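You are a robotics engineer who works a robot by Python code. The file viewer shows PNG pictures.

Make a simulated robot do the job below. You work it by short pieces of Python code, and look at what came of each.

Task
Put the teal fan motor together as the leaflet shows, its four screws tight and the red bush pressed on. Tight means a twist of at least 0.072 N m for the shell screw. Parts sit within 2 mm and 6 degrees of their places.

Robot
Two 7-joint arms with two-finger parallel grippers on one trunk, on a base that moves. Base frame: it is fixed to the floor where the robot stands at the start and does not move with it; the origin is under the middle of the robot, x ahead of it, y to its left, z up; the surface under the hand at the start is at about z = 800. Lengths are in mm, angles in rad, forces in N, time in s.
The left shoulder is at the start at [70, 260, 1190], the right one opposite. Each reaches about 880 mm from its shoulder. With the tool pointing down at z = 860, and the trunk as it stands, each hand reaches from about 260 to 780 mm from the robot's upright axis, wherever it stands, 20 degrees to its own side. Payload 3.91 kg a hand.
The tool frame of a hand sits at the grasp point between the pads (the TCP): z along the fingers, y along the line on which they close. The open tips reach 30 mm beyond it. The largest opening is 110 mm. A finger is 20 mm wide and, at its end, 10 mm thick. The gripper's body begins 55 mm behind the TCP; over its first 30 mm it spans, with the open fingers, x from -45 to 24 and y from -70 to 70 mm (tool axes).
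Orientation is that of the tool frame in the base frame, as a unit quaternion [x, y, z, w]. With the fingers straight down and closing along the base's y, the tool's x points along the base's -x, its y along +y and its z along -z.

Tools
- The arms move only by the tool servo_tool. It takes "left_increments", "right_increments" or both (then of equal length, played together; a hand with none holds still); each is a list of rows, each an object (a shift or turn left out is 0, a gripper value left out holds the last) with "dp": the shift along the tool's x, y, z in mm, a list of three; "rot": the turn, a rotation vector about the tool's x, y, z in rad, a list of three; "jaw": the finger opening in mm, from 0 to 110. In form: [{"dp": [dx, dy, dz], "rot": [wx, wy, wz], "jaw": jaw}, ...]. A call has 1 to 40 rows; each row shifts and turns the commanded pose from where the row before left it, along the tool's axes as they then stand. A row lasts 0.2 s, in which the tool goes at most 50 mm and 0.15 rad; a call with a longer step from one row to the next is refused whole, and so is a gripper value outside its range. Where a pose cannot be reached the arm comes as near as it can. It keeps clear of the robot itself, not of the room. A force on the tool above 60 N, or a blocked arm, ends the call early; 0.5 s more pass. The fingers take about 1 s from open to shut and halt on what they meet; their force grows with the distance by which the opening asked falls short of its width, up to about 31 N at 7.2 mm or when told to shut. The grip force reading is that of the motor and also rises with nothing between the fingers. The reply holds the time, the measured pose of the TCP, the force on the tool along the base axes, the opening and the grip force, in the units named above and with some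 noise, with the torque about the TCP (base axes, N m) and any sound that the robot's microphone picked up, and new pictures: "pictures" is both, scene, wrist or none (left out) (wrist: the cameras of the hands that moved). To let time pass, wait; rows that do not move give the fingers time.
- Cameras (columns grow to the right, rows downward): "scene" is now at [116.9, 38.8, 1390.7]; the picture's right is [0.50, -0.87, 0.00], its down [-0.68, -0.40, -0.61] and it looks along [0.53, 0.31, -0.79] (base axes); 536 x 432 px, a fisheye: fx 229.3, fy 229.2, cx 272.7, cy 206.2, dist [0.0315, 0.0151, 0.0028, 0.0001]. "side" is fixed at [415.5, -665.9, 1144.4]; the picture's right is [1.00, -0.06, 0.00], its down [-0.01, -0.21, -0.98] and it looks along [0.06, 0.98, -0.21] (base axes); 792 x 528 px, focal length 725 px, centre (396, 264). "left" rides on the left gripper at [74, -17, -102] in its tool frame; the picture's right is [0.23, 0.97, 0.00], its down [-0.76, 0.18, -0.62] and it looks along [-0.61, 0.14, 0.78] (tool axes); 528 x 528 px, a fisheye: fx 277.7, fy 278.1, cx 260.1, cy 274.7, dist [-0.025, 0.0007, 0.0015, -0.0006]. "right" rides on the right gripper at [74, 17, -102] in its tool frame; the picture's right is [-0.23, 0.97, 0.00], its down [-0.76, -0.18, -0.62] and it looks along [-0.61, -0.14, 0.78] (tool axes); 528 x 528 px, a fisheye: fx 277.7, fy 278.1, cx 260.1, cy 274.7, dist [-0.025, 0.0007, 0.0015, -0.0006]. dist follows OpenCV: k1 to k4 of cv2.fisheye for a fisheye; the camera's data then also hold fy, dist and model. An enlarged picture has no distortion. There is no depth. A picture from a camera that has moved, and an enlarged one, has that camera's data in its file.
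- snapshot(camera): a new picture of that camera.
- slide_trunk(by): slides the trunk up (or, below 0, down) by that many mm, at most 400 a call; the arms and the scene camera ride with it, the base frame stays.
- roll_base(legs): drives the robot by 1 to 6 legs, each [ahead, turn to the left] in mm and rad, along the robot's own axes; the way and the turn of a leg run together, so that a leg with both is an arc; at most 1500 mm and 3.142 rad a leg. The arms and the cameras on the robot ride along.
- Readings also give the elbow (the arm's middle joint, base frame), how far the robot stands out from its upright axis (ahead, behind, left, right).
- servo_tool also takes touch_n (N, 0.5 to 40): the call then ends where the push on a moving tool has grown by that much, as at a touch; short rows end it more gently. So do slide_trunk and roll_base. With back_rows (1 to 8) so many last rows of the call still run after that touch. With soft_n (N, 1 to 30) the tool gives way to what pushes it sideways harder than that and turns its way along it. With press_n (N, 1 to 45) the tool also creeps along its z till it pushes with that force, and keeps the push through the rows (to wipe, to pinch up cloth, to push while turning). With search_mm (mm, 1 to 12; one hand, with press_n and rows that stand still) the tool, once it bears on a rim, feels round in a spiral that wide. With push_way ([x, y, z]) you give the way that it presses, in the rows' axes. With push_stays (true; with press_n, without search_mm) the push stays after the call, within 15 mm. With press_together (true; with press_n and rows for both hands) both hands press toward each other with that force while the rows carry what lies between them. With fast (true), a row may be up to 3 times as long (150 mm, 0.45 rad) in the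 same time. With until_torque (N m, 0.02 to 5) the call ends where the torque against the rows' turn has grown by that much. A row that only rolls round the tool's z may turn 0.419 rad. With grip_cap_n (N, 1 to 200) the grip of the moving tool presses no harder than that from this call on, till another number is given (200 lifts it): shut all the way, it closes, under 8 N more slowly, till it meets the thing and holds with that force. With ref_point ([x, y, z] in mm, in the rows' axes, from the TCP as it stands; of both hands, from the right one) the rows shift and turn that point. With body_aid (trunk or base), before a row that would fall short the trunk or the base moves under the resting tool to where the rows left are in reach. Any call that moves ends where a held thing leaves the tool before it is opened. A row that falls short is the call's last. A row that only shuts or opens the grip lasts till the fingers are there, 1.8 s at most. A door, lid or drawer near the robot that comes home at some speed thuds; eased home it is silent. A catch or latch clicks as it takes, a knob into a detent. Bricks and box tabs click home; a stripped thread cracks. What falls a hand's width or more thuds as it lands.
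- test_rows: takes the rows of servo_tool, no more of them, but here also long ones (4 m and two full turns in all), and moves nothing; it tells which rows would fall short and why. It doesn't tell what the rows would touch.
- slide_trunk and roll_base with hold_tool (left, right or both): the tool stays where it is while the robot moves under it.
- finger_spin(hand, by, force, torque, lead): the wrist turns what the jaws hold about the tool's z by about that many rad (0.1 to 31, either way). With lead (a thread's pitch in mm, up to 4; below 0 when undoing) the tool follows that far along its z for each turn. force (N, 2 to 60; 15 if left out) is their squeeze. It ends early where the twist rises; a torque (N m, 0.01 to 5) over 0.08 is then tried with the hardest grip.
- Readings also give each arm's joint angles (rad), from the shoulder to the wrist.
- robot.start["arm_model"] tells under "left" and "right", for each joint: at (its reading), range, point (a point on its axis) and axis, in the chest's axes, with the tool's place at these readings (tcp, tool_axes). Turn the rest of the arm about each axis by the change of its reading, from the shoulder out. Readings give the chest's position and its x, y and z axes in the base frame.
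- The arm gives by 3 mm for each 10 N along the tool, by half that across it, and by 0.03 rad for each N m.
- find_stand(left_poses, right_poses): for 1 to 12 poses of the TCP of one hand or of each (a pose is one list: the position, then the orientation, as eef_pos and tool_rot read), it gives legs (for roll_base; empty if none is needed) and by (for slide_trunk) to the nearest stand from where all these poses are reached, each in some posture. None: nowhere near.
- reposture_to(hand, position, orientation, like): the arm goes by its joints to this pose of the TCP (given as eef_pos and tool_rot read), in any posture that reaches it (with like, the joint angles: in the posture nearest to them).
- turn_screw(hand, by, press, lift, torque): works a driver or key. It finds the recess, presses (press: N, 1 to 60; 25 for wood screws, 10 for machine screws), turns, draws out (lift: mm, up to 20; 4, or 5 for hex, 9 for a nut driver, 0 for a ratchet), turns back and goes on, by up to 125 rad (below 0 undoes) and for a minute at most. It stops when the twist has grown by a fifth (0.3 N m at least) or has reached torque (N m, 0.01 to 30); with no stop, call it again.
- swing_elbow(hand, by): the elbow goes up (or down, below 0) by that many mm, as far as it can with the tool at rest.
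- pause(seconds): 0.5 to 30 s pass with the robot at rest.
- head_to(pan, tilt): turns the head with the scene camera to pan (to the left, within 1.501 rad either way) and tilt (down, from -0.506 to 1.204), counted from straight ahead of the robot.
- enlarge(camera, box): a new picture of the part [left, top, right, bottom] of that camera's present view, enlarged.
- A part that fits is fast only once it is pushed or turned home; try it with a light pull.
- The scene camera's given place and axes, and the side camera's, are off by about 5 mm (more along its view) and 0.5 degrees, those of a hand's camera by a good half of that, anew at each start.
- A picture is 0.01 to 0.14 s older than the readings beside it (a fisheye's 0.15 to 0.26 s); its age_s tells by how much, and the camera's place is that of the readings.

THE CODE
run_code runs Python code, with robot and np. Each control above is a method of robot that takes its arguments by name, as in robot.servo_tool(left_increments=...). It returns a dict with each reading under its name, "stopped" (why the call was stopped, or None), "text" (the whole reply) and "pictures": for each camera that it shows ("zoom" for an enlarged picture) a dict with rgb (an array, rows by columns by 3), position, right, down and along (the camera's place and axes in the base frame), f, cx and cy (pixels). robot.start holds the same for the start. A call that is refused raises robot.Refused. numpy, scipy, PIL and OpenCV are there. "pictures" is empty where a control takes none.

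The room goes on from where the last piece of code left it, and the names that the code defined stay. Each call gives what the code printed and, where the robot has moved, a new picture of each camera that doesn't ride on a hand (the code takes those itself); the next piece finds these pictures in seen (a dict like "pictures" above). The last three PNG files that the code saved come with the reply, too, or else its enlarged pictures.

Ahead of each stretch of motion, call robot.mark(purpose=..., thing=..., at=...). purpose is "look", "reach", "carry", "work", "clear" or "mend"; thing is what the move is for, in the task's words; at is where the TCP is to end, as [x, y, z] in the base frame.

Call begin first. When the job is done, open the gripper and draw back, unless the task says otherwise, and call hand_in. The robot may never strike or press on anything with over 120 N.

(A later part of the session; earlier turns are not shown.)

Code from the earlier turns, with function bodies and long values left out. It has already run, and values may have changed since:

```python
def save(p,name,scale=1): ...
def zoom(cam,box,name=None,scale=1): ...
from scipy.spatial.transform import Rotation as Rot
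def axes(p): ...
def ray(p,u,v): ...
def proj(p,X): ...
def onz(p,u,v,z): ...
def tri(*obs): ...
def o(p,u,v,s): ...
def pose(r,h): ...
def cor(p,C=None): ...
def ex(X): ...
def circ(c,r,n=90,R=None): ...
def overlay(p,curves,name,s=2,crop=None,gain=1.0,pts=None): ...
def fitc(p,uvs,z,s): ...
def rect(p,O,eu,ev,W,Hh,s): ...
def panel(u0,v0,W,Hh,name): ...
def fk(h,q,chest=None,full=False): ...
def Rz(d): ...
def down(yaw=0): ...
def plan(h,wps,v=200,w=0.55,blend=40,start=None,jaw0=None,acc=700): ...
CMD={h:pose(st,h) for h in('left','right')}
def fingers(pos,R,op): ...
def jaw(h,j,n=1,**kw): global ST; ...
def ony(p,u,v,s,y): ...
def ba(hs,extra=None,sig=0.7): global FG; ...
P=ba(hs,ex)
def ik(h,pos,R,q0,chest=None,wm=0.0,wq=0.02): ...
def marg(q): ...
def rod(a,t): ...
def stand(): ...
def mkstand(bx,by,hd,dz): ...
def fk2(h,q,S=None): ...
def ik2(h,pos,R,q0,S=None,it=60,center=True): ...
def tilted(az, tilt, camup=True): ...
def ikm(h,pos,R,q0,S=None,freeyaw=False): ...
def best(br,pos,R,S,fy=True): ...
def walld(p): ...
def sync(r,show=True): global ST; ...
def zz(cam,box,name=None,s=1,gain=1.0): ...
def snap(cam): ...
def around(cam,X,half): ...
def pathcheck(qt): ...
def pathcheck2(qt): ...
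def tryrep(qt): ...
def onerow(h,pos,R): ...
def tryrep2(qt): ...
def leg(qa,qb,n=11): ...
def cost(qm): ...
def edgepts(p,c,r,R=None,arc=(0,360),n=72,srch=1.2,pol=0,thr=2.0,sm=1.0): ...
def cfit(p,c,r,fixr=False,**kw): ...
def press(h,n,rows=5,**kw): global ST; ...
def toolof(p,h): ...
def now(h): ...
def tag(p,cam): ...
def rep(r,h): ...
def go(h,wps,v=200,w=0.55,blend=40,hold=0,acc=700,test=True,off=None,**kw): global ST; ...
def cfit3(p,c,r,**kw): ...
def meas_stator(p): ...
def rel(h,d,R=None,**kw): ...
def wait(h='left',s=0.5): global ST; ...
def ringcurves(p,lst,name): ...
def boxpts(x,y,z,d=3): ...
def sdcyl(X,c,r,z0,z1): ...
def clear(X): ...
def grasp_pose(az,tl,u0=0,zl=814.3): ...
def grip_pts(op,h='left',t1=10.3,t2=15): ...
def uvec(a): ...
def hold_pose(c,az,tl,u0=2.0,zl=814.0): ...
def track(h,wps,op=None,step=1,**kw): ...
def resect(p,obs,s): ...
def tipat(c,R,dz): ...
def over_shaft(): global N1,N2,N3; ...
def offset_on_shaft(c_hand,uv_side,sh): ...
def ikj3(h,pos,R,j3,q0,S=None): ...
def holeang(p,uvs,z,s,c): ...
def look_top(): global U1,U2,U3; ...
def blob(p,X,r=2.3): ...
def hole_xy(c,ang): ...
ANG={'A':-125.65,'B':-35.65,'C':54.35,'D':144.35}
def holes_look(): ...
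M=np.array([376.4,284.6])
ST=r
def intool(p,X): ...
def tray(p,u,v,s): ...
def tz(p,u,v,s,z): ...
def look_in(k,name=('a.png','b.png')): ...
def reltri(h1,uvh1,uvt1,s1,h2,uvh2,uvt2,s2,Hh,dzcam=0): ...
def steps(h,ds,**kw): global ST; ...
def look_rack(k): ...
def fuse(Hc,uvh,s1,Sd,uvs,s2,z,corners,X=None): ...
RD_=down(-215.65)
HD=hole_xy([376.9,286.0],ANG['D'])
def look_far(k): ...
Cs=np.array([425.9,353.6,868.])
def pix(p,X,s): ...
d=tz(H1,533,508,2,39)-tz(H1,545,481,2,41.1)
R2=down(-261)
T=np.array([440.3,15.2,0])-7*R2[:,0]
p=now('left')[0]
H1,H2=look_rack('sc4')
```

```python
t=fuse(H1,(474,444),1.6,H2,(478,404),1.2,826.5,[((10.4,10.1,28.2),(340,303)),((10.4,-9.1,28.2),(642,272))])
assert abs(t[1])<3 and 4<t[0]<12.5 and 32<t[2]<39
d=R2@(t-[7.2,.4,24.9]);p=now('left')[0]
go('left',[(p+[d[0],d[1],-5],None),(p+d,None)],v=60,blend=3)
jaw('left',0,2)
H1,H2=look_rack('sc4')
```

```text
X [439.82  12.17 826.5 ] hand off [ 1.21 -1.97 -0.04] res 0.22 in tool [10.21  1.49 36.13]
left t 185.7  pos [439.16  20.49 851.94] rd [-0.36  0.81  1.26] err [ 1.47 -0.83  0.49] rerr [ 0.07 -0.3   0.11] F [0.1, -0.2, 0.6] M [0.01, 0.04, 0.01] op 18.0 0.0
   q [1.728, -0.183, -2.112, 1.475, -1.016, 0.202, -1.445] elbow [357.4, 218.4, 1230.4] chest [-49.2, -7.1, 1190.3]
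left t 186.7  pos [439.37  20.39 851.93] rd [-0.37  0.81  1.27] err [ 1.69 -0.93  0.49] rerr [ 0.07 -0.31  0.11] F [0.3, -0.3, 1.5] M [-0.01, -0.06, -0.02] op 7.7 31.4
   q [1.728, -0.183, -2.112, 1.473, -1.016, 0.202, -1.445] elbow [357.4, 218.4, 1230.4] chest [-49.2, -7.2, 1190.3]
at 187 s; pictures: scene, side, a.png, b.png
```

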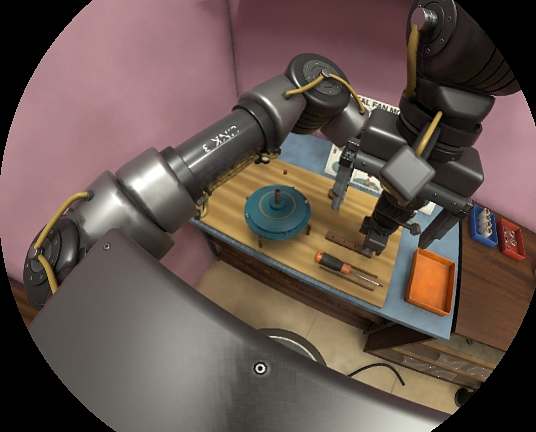

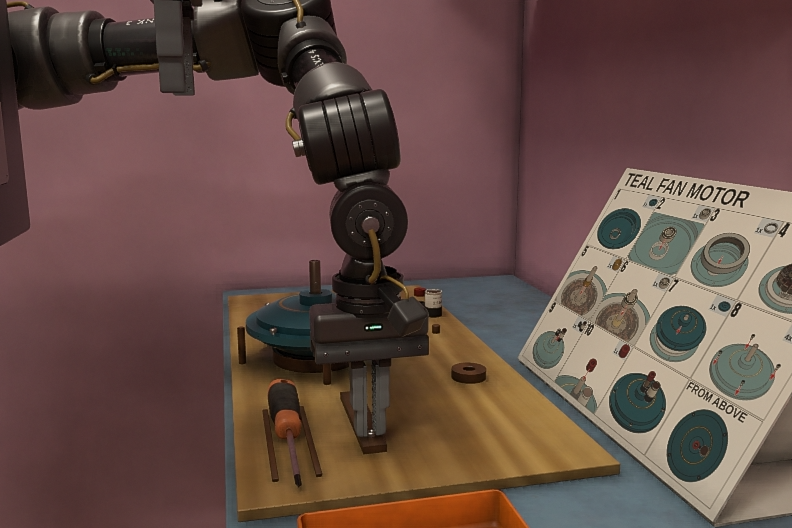

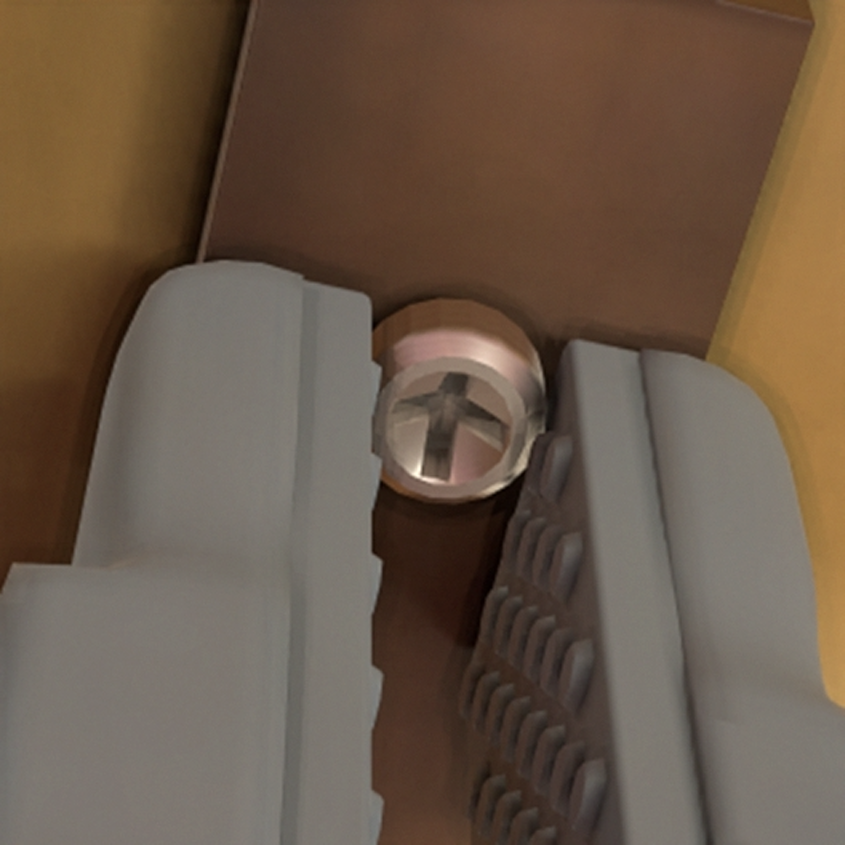

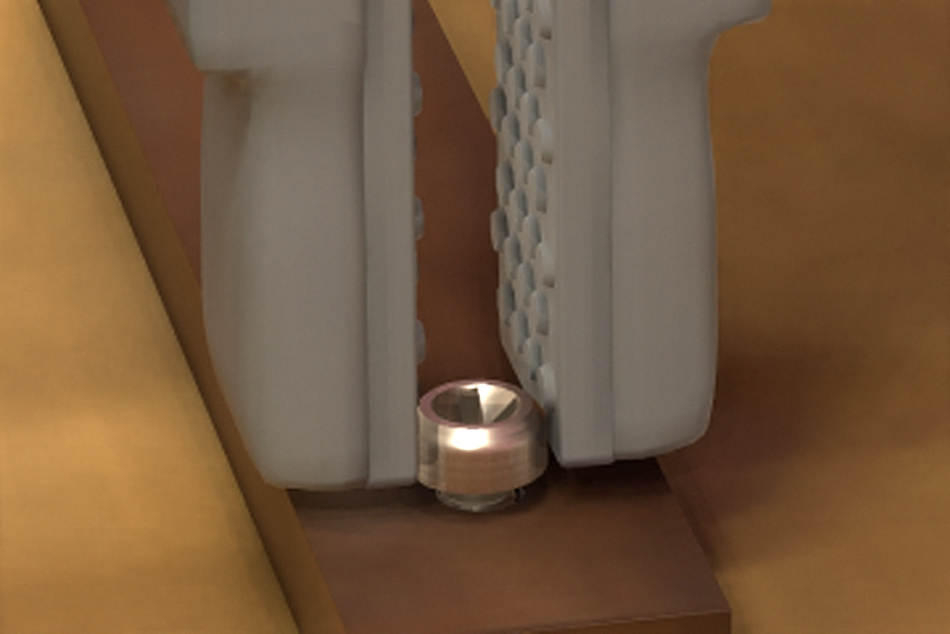

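```python
t=fuse(H1,(449,427),1.6,H2,(475,405),1.2,826.5,[((10.4,4.9,28.2),(418,482)),((10.4,-3.9,28.2),(562,465))])
assert t[0]>4.8
RC=down(-305.65);HC=hole_xy([376.9,286.0],ANG['C']);T=HC-RC@[t[0],0.6,0]
robot.mark(purpose='carry',thing='fourth screw',at=[T[0],T[1],903])
p=now('left')[0]
wps=[(p+[0,0,45],None),([445,130,942],down(-275)),([445,290,946],down(-298)),([T[0]+1,T[1]+1,935],RC),([T[0],T[1],914],None)]
go('left',wps,hold=2,blend=25,v=180,w=.65)
H1,H2=look_far('C')
```

```text
X [439.63  12.04 826.5 ] hand off [-0.32 -2.21  0.04] res 0.27 in tool [ 6.16  0.54 25.47]
left t 190.2  pos [432.72 360.3  914.21] rd [-1.12 -1.2   0.59] err [ 1.33 -0.64  0.21] rerr [-0.07 -0.38  0.17] F [1.5, -0.3, 0.7] M [0.01, -0.01, 0.0] op 7.7 31.2
   q [1.951, 0.592, -2.281, 1.805, -1.023, 0.192, -2.742] elbow [267.3, 490.4, 1293.0] chest [-49.1, -7.0, 1190.2]
at 190 s; pictures: scene, side, a.png, b.png
```

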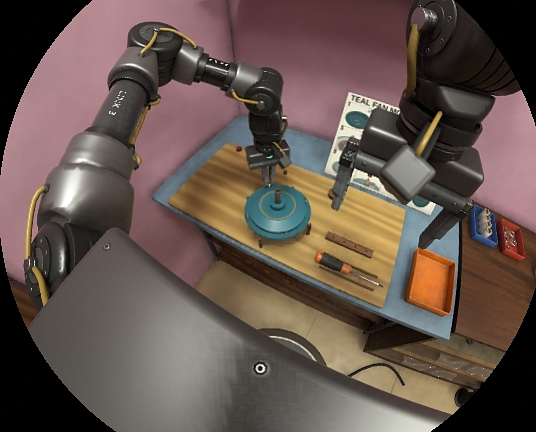

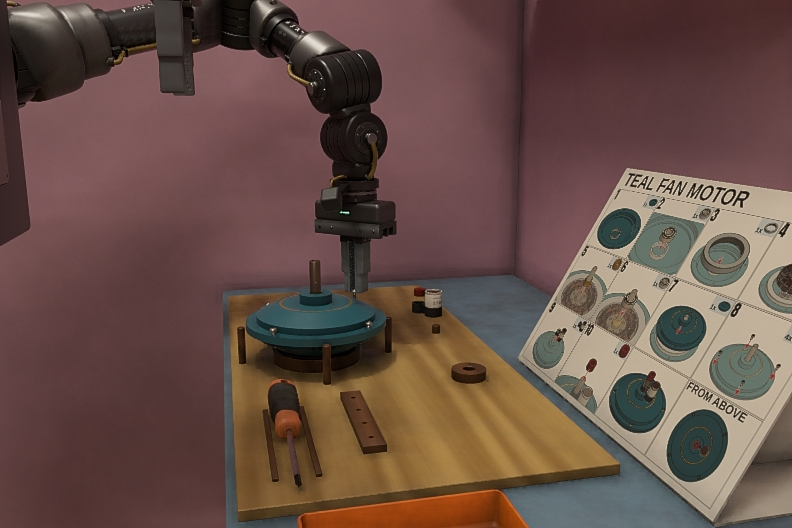

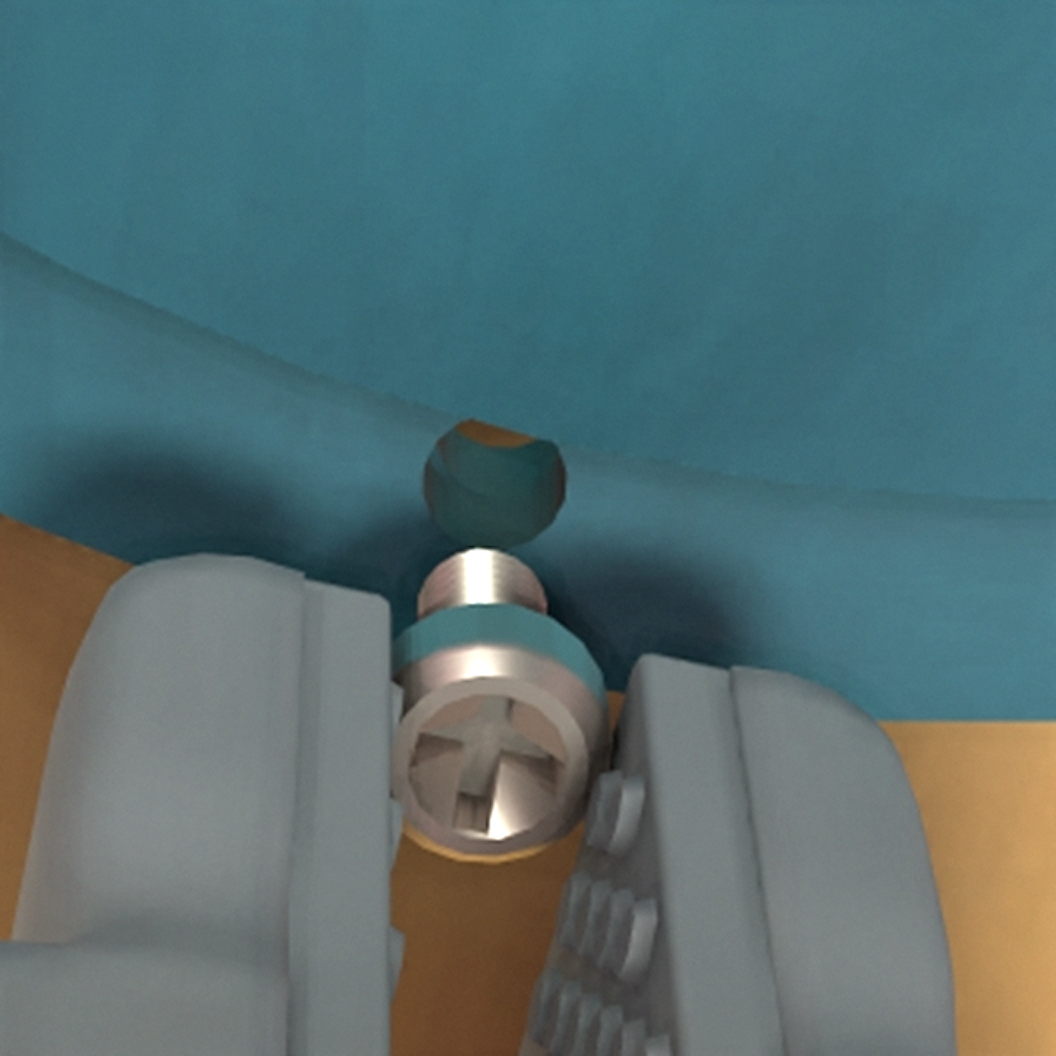

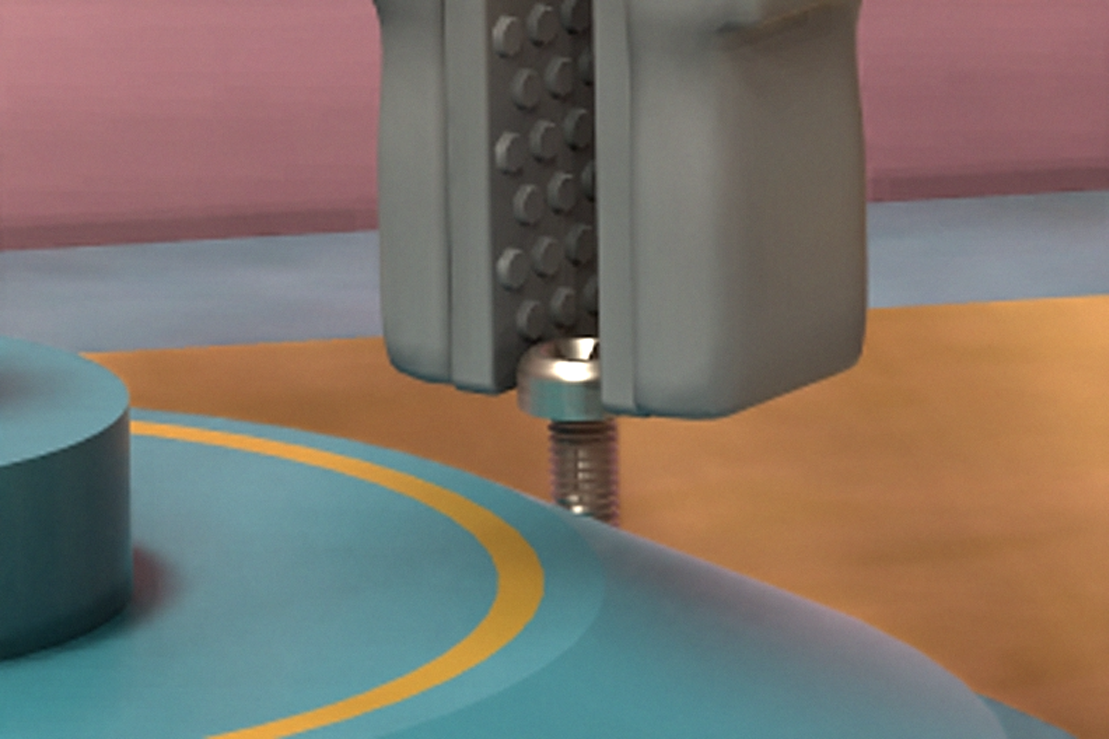

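```python
d,e=reltri(H1,(495,481),(483,609),2,H2,pix(H2,Cs,1.4),(588,525),1.4,Cs);print(d,e,RC.T@d)
print('hole in tool',intool(H1,onz(*o(cor(H1),495,481,2),868)))
print(tz(H1,488,768,2,25.4),tz(H1,483,609,2,38.0))
assert np.hypot(*d[:2])<5 and 4<d[2]<10
rel('left',[-d[0],-d[1],3.2-d[2]],v=40,hold=2)
H1,H2=look_far('C')
```

```text
[2.19 1.84 7.04] [0.88, 0.88] [-2.78 -0.71 -7.04]
hole in tool [ 7.9   0.74 46.18]
[ 6.13  0.45 25.4 ] [ 6.23  0.49 38.  ]
left t 190.9  pos [429.97 357.32 909.82] rd [-0.47 -0.42 -1.02] err [-0.56 -1.14 -0.54] rerr [ 0.03 -0.38  0.06] F [0.5, 0.3, -0.2] M [-0.01, -0.01, 0.03] op 7.7 30.3
   q [1.941, 0.59, -2.281, 1.81, -1.018, 0.18, -2.735] elbow [269.3, 495.3, 1287.9] chest [-49.1, -7.0, 1190.2]
at 191 s; pictures: scene, side, a.png, b.png
```

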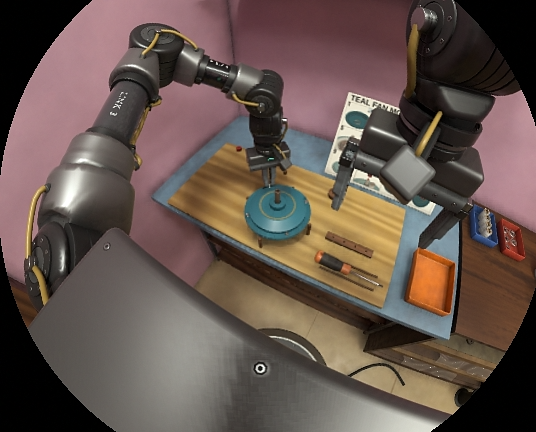

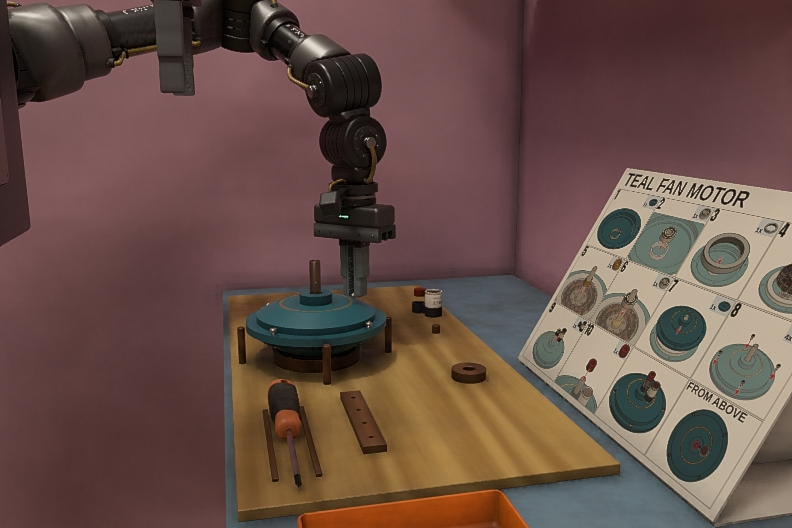

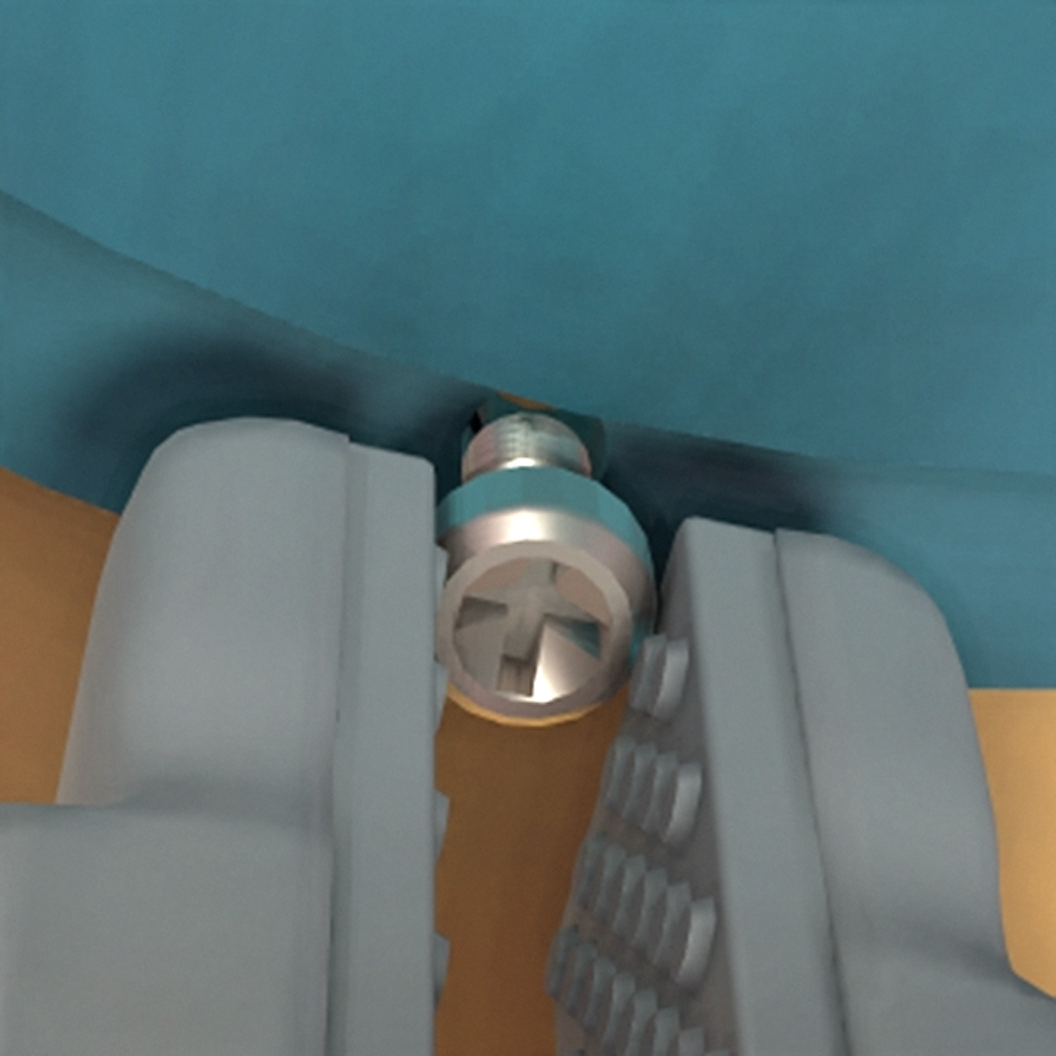

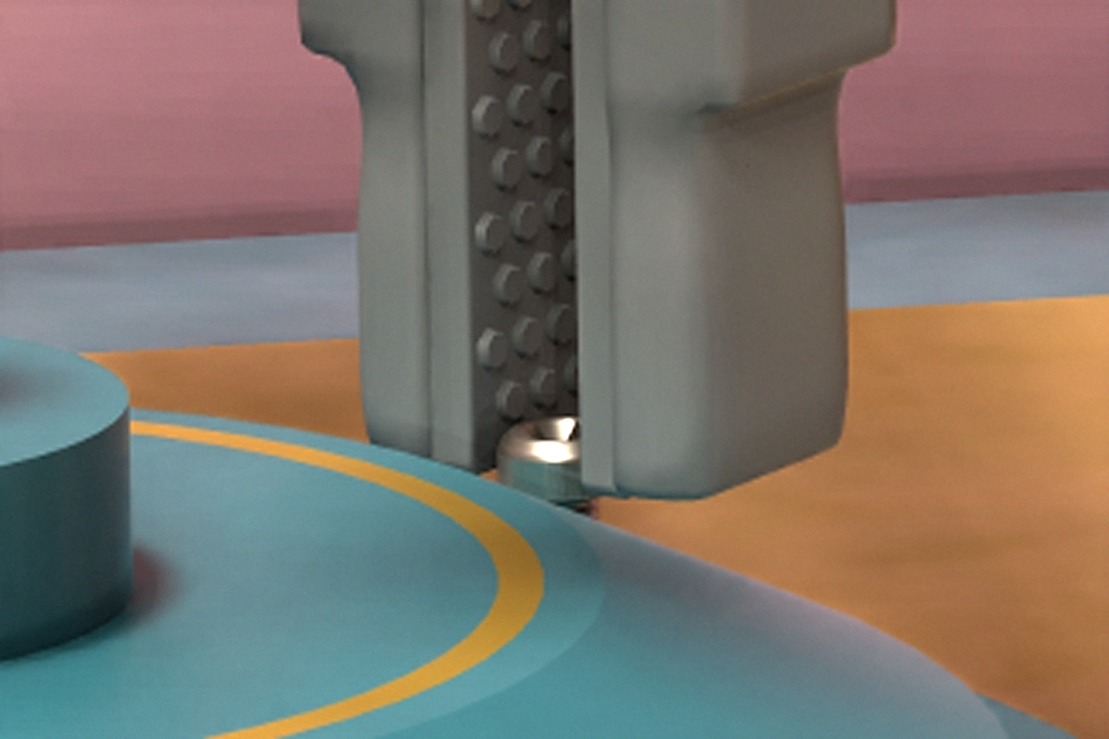

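```python
Cs=np.array([427.2,353.8,868.])
d2,e=reltri(H1,(534,451),(528,473),2,H2,pix(H2,Cs,1.4),(567,605),1.4,Cs);print(d2,e,RC.T@d2)
d=tz(H1,528,473,2,38)-tz(H1,534,451,2,40.4);print(d)
assert np.hypot(*d[:2])<1.2
steps('left',[RC@[-d[0],-d[1],1]]+[[0,0,-1.5]]*6,touch_n=3)
wait()
H1,H2=look_far('C')
```

```text
[ 0.22 -0.07  1.84] [0.04, 0.04] [-0.07 -0.22 -1.84]
[ 0.17 -0.33 -2.4 ]
left t 192.8 STOP pos [428.95 358.82 899.96] rd [0.65 0.38 2.04] err [-0.84  1.17  0.14] rerr [-0.   -0.33  0.17] F [-1.1, 0.2, -0.4] M [-0.01, 0.02, 0.04] op 7.7 30.7
   q [1.923, 0.592, -2.283, 1.806, -1.009, 0.166, -2.74] elbow [271.9, 495.1, 1284.4] chest [-49.3, -7.0, 1190.2]
   >> stopped in row 7 (left hand): the force on the tool changed by as much as was asked; the commanded pose now lies on the row's line, as far along as the tool got
left t 193.3  pos [428.93 358.82 899.96] rd [0.67 0.38 2.04] err [-0.87  1.18  0.14] rerr [-0.   -0.32  0.17] F [-0.8, -0.3, 0.4] M [-0.03, 0.02, 0.0] op 7.7 31.2
   q [1.923, 0.592, -2.283, 1.805, -1.009, 0.166, -2.74] elbow [271.9, 495.1, 1284.4] chest [-49.4, -7.1, 1190.2]
at 193 s; pictures: scene, side, a.png, b.png
```

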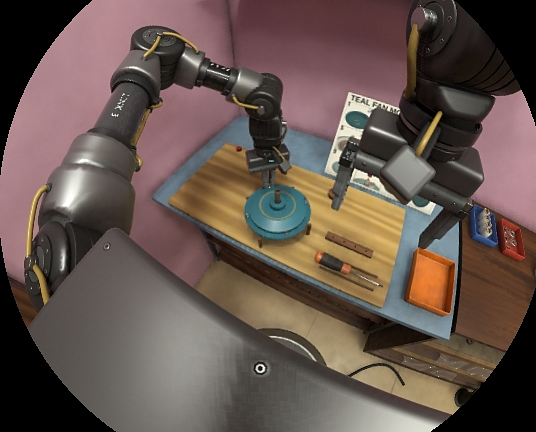

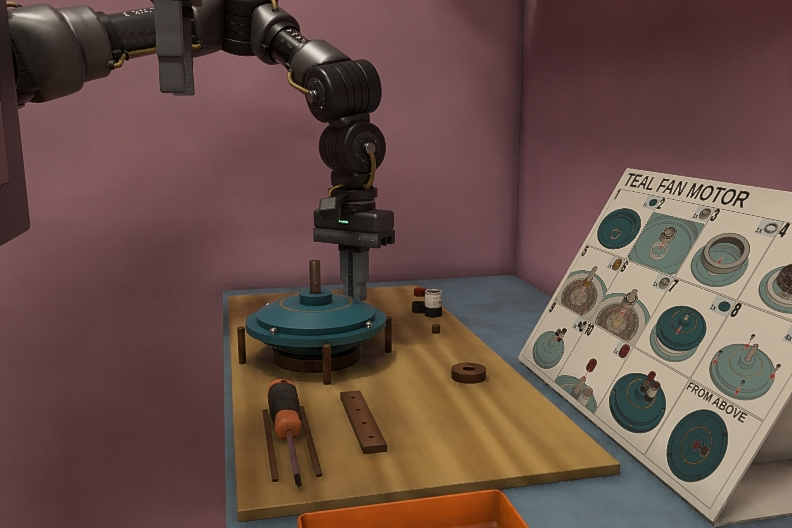

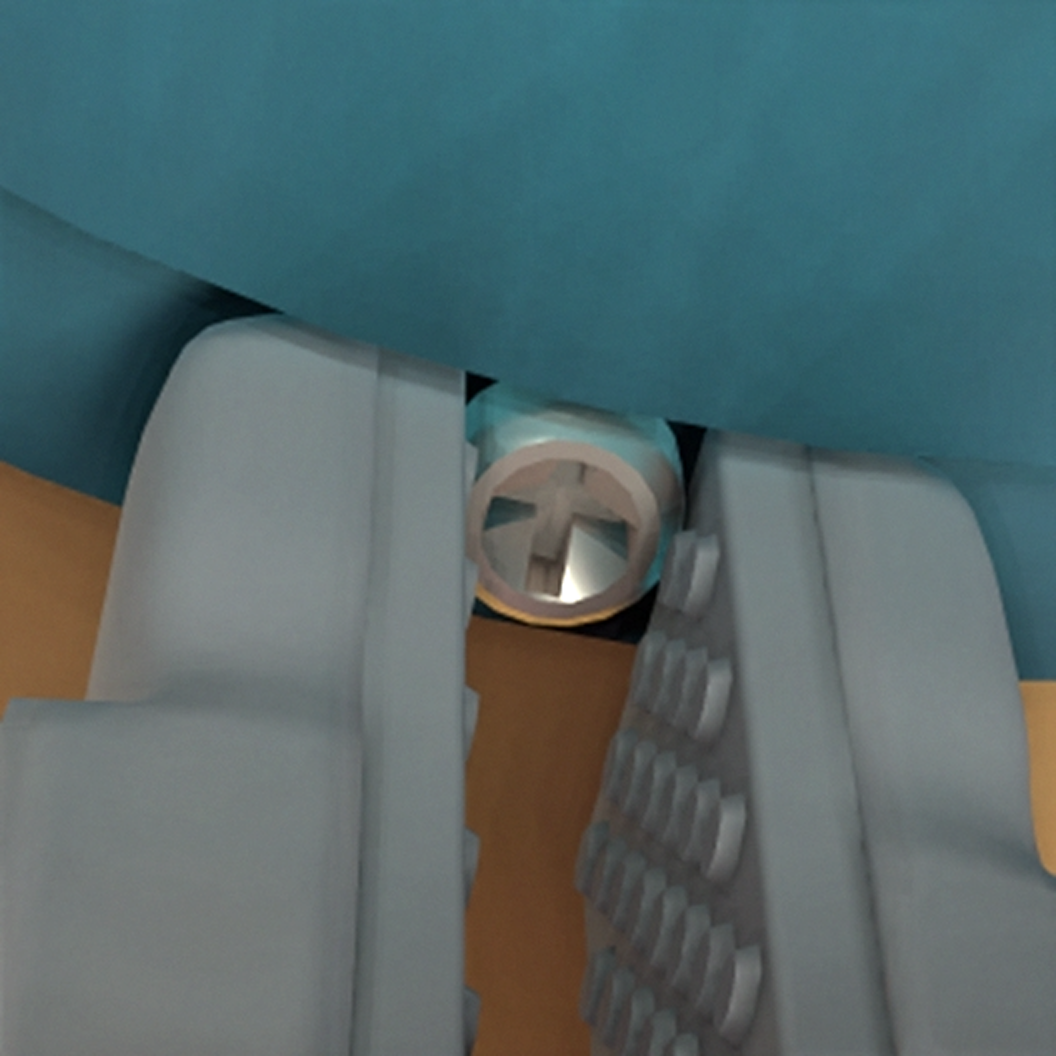

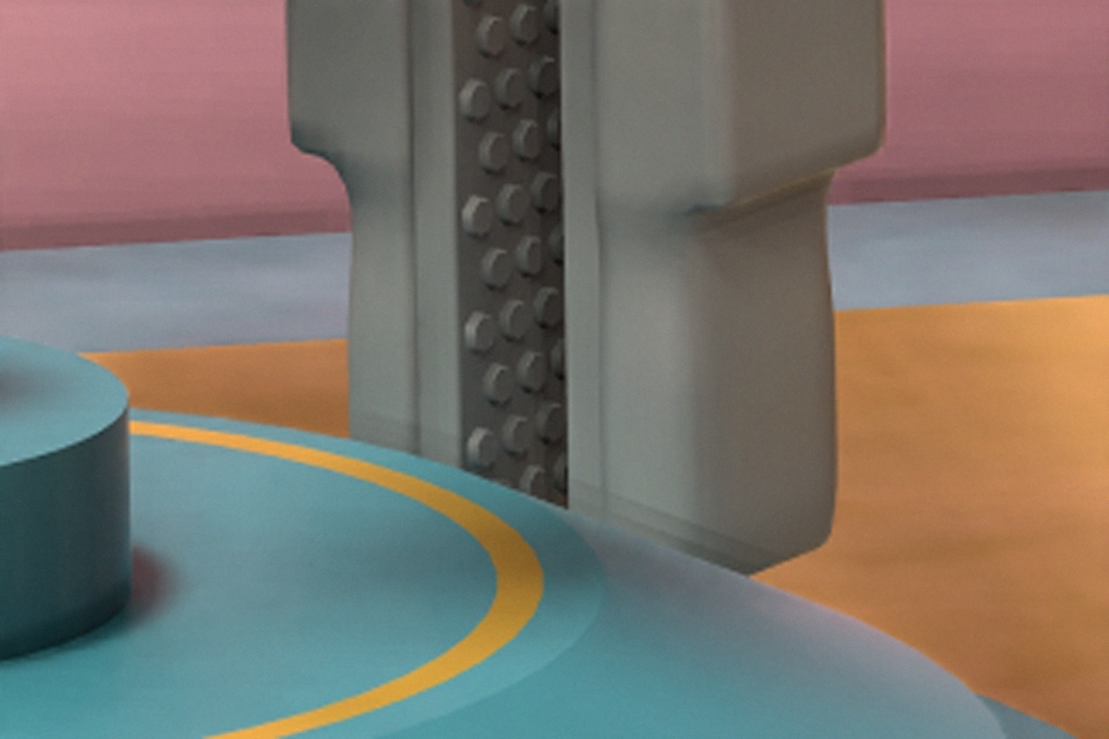

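```python
D1=zz('side',[255,370,345,495],'a.png',1.3,1.6)
D2=zz('right',around('right',[358,25,825],72),'b.png',2,1.3)
D3=zz('scene',around('scene',[358,25,825],42),'c.png',2,1.3)
print(now('right'),ST['right_joint angles'])
```

```text
(array([ 264.22,   40.72, 1187.66]), array([[-0.99, -0.14,  0.  ],
       [-0.14,  0.99,  0.  ],
       [-0.  ,  0.  , -1.  ]])) [2.276, 0.033, -1.353, 2.019, -1.419, 0.728, -2.587]
at 193 s; pictures: a.png, b.png, c.png
```

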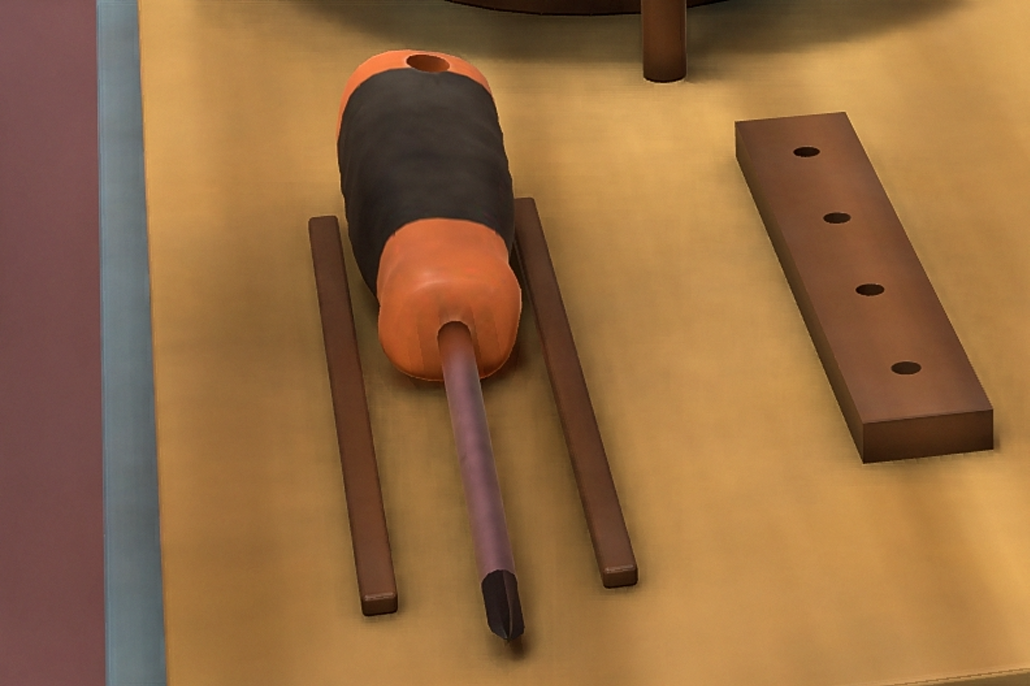

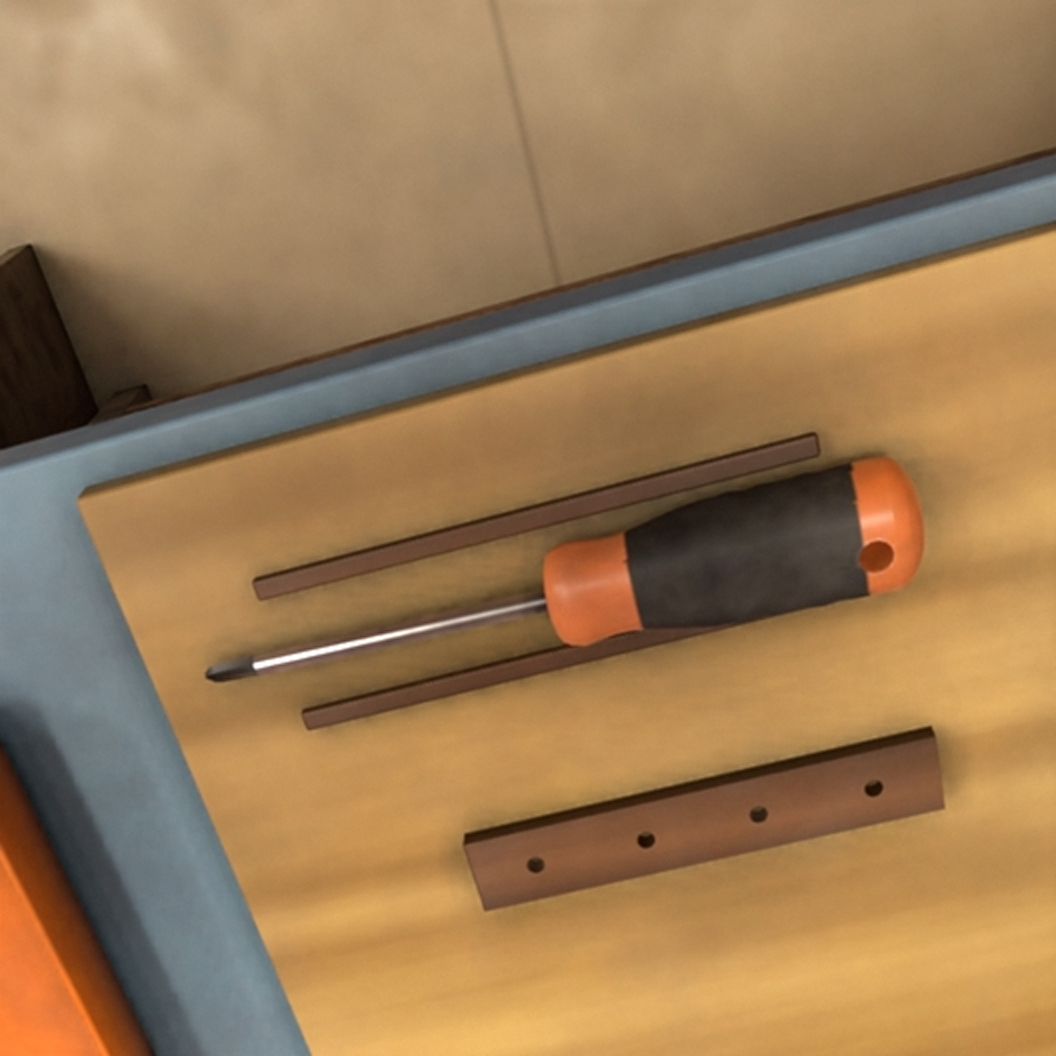

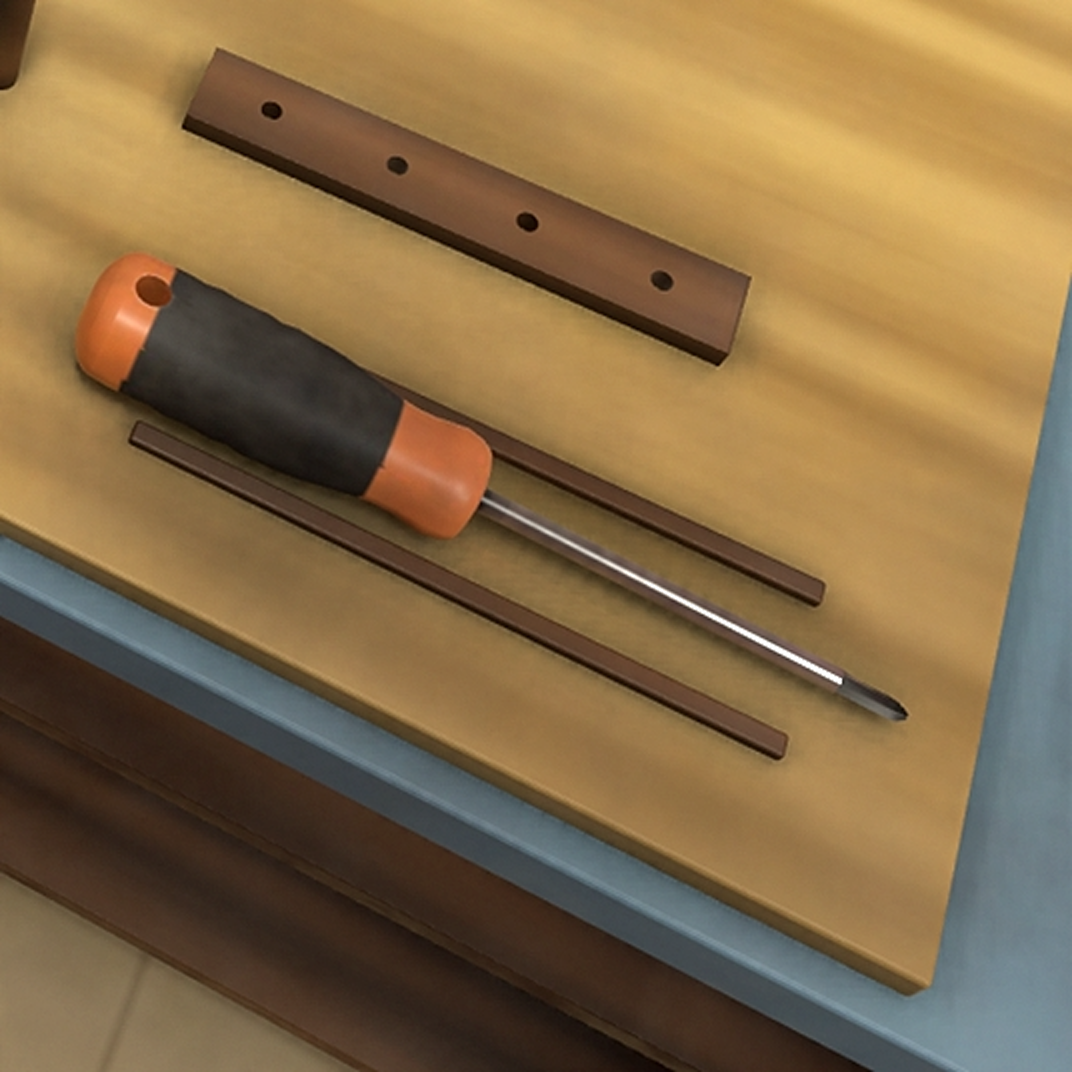

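```python
def t3(a,b,c):
    ob=[o(cor(p),*uv,s) for p,uv,s in((D1,a,1.3),(D2,b,2),(D3,c,2)) if uv is not None]
    return tri(*ob)
for n,ob in dict(tip=((508,639),(206,675),(908,716)),bit=((500,583),(254,665),(840,685)),root=((455,336),(549,602),(480,503)),hang=((428,63),(877,556),(153,290)),h4=((906,368),(536,865),(661,281)),h1=((807,152),(874,789),(271,110)),rl=((379,597),(256,589),(781,742)),rr=((620,569),(306,719),(818,590)),rl2=((323,217),(818,443),(135,433))).items():
    X,e=t3(*ob);P['d'+n]=X;print(n,X,e)
u=P['droot']-P['dtip'];print(np.linalg.norm(u),np.degrees(np.arctan2(u[1],u[0])),np.degrees(np.arcsin(u[2]/np.linalg.norm(u))));u/=np.linalg.norm(u)
def prof(p,uv,s,off=np.zeros(3)):
    a,dd=ray(*o(cor(p),*uv,s));a=a+off;n=np.cross(u,dd);n/=np.linalg.norm(n)
    sol=np.linalg.lstsq(np.c_[u,-dd,n],a-P['dtip'],rcond=None)[0];return round(sol[0],1),round(sol[2],1)
for uv in [(546,560),(570,541),(585,646),(626,532),(641,630),(690,502),(710,627),(760,484),(780,614),(851,463),(870,596),(886,457),(895,591),(924,530)]: print(uv,prof(D2,uv,2))
print()
for uv in [(490,450),(460,422),(440,539),(404,400),(364,497),(340,352),(300,479),(270,313),(220,444),(177,269),(121,391),(140,254),(78,340)]: print(uv,prof(D3,uv,2))
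```

```text
tip [372.69 -74.88 817.17] [0.6  0.98 0.72]
bit [370.04 -59.75 818.67] [0.12 0.96 0.93]
root [356.83  26.37 823.09] [0.37 1.78 1.5 ]
hang [345.63 114.68 843.21] [0.52 0.76 0.4 ]
h4 [440.5   14.78 819.64] [0.67 1.13 0.57]
h1 [423.65 119.   819.7 ] [0.73 1.11 0.47]
rl [350.14 -55.13 814.8 ] [0.62 0.4  0.23]
rr [389.7  -48.43 814.74] [0.49 0.46 0.25]
rl2 [324.02 102.01 815.1 ] [0.07 1.04 1.02]
102.65792993145625 98.90032282244128 3.306076007800099
(546, 560) (np.float64(105.2), np.float64(9.4))
(570, 541) (np.float64(112.7), np.float64(12.8))
(585, 646) (np.float64(111.1), np.float64(-15.0))
(626, 532) (np.float64(128.3), np.float64(11.8))
(641, 630) (np.float64(127.4), np.float64(-14.0))
(690, 502) (np.float64(146.8), np.float64(15.6))
(710, 627) (np.float64(146.3), np.float64(-17.1))
(760, 484) (np.float64(165.9), np.float64(16.1))
(780, 614) (np.float64(165.6), np.float64(-17.6))
(851, 463) (np.float64(190.3), np.float64(16.1))
(870, 596) (np.float64(190.1), np.float64(-18.0))
(886, 457) (np.float64(199.4), np.float64(15.6))
(895, 591) (np.float64(196.9), np.float64(-18.1))
(924, 530) (np.float64(206.6), np.float64(-4.4))

(490, 450) (np.float64(104.6), np.float64(-11.4))
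(460, 422) (np.float64(113.4), np.float64(-14.2))
(440, 539) (np.float64(106.6), np.float64(13.3))
(404, 400) (np.float64(127.1), np.float64(-12.8))
(364, 497) (np.float64(126.2), np.float64(12.7))
(340, 352) (np.float64(145.3), np.float64(-16.3))
(300, 479) (np.float64(141.4), np.float64(16.0))
(270, 313) (np.float64(164.2), np.float64(-17.2))
(220, 444) (np.float64(161.8), np.float64(17.4))
(177, 269) (np.float64(188.9), np.float64(-16.6))
(121, 391) (np.float64(188.5), np.float64(17.1))
(140, 254) (np.float64(198.6), np.float64(-15.8))
(78, 340) (np.float64(203.3), np.float64(10.7))
at 193 s; pictures: none, as the robot has not moved
```

```python
DU=u.copy();DT=P['dtip']+[-.3,0,0]
def dpt(s): return DT+DU*s
print(dpt(115),dpt(172),dpt(206))
RR=down(-81.1);G=dpt(115);G[2]=847.5
def Ry(R,deg): return R@Rot.from_rotvec([0,np.radians(deg),0]).as_matrix()
RH=Ry(RR,86.7);print(RH, RH@RR.T@DU)
CMD['right']=now('right')
def simq(h,wps,q,S=None,**kw):
    rows,_,_=plan(h,wps,**kw);p,R=kw.get('start') or CMD[h];S=S or stand();out=[]
    for r in rows:
        p=p+R@r['dp'];R=R@Rot.from_rotvec(r['rot']).as_matrix();q,e=ikm(h,p,R,q,S);out.append((marg(q).min(),marg(q).argmin()+1,e))
    return q,min(out),max(o_[2] for o_ in out)
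for HO in ([400,30,975],[420,60,975],[380,60,975],[440,20,975]):
    wps=[(G+[0,0,110],RR,46),(G,None),(G+[0,0,50],None),(HO,RH)]
    rows,_,_=plan('right',wps,v=240,w=.7);print(HO,len(rows),robot.test_rows(right_increments=rows[:40])['text'][:400])
    print(simq('right',wps,np.array(ST['right_joint angles'])))
```

```text
[354.62  38.54 823.8 ] [345.82  94.76 827.09] [340.57 128.3  829.05]
[[-0.01  0.99 -0.15]
 [ 0.06  0.15  0.99]
 [ 1.    0.   -0.06]] [ 0. -0.  1.]
[400, 30, 975] 27 every row is in reach
(array([ 0.88,  0.72, -1.22,  1.96, -0.34,  0.33, -2.14]), (np.float64(0.3412018457007205), np.int64(2), np.float64(0.004629493361274686)), np.float64(0.005082139802417661))
[420, 60, 975] 27 every row is in reach
(array([ 1.03,  0.65, -1.42,  1.87, -0.19,  0.34, -2.09]), (np.float64(0.3412018457007205), np.int64(2), np.float64(0.004629493361274686)), np.float64(0.005193928928107277))
[380, 60, 975] 27 every row is in reach
(array([ 0.82,  0.64, -1.16,  1.99, -0.4 ,  0.23, -2.16]), (np.float64(0.3412018457007205), np.int64(2), np.float64(0.004629493361274686)), np.float64(0.005246794931013114))
[440, 20, 975] 27 every row is in reach
(array([ 1.05,  0.73, -1.44,  1.84, -0.18,  0.46, -2.08]), (np.float64(0.3412018457007205), np.int64(2), np.float64(0.004629493361274686)), np.float64(0.004938931091266727))
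at 193 s; pictures: scene, side
```

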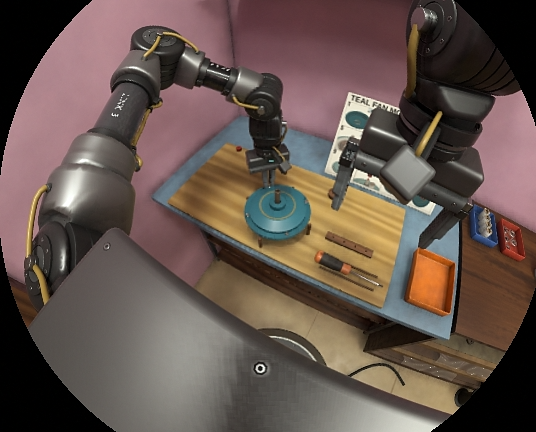

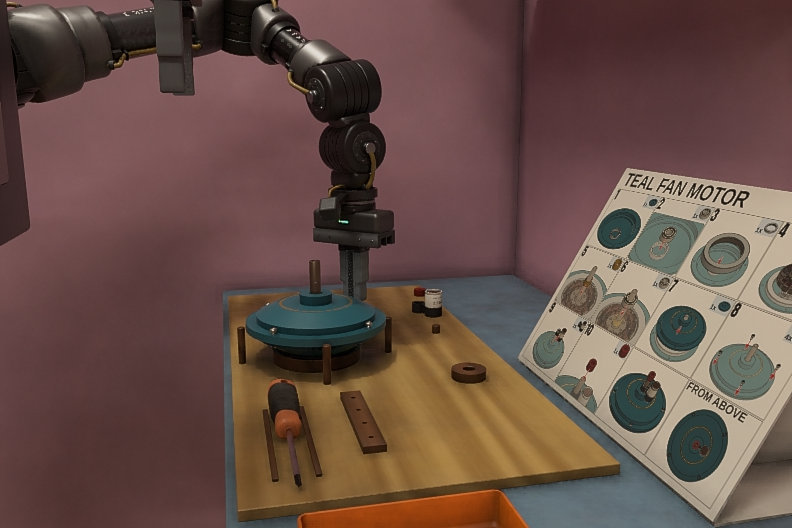

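```python
def segd(a,b,c,d_):
    t=np.linspace(0,1,40)[:,None];A_=a+(b-a)*t;C_=c+(d_-c)*np.linspace(0,1,120)[:,None]
    return np.linalg.norm(A_[:,None]-C_[None],axis=2).min()
cam=np.array(cor(D1)['position']);S=stand()
qh=np.array([0.88,0.72,-1.22,1.96,-0.34,0.33,-2.14])
out=fk2('right',qh,S);print(out[2],out[3])
```

```text
[[  45.41 -183.81 1190.21]
 [  55.3  -255.52 1190.21]
 [ 130.68 -320.72 1135.77]
 [ 324.99 -448.08 1004.86]
 [ 419.91 -234.13 1003.98]
 [ 429.82 -159.29  986.07]
 [ 421.5  -105.03  982.83]] [[ 0.14 -0.99 -0.  ]
 [-0.63 -0.09 -0.77]
 [ 0.66 -0.57 -0.48]
 [ 0.46 -0.2   0.87]
 [ 0.84 -0.23 -0.49]
 [ 0.53  0.13  0.84]
 [-0.15  0.99 -0.06]]
at 193 s; pictures: none, as the robot has not moved
```

```python
tg=[hole_xy(M,ANG[k])+[0,0,8] for k in 'ABCD']
ql=np.array([1.9,0.05,-2.05,1.8,-1.1,0.4,0.1])
res=[]
for az in (45,60,75,90):
  for x in (290,320,350,400):
    for y in (0,50):
      for z in (975,1040):
        R_=Rz(az-98.9)@RH;T=np.array([x,y,z],float)
        q,e=ikm('right',T,R_,qh,S);p,Rr,pts,_=fk2('right',q,S)
        segs=[(pts[3],pts[4],60),(pts[4],pts[5],55),(pts[5],p-R_[:,2]*110,45),(p-R_[:,2]*80+R_[:,1]*45,p-R_[:,2]*80-R_[:,1]*45,30),(p-R_[:,2]*110+R_[:,0]*84,p-R_[:,2]*110,20),(pts[1],pts[3],65)]
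        cl=[min(segd(a,b,cam,t_)-r for a,b,r in segs) for t_ in tg]
        TL=T+R_[:,2]*23.7+[0,0,57];q2,e2=ikm('left',TL,down(az-270),ql,S)
        res.append((az,x,y,z,round(marg(q).min(),2),int(marg(q).argmin()+1),round(marg(q2).min(),2),int(marg(q2).argmin()+1),np.round(cl),round(e+e2,1)))
for r in res:
    if r[4]>.15 and r[6]>.15 and min(r[8][:2])>-15: print(r)
```

```text
(75, 350, 50, 975, np.float64(0.21), 4, np.float64(0.43), 2, array([ -5.,  38.,  20., -24.]), np.float64(0.0))
(90, 290, 50, 975, np.float64(0.17), 4, np.float64(0.27), 4, array([  3.,  74.,  58., -17.]), np.float64(0.0))
(90, 320, 50, 975, np.float64(0.25), 4, np.float64(0.37), 4, array([-13.,  47.,  28., -23.]), np.float64(0.0))
at 193 s; pictures: none, as the robot has not moved
```

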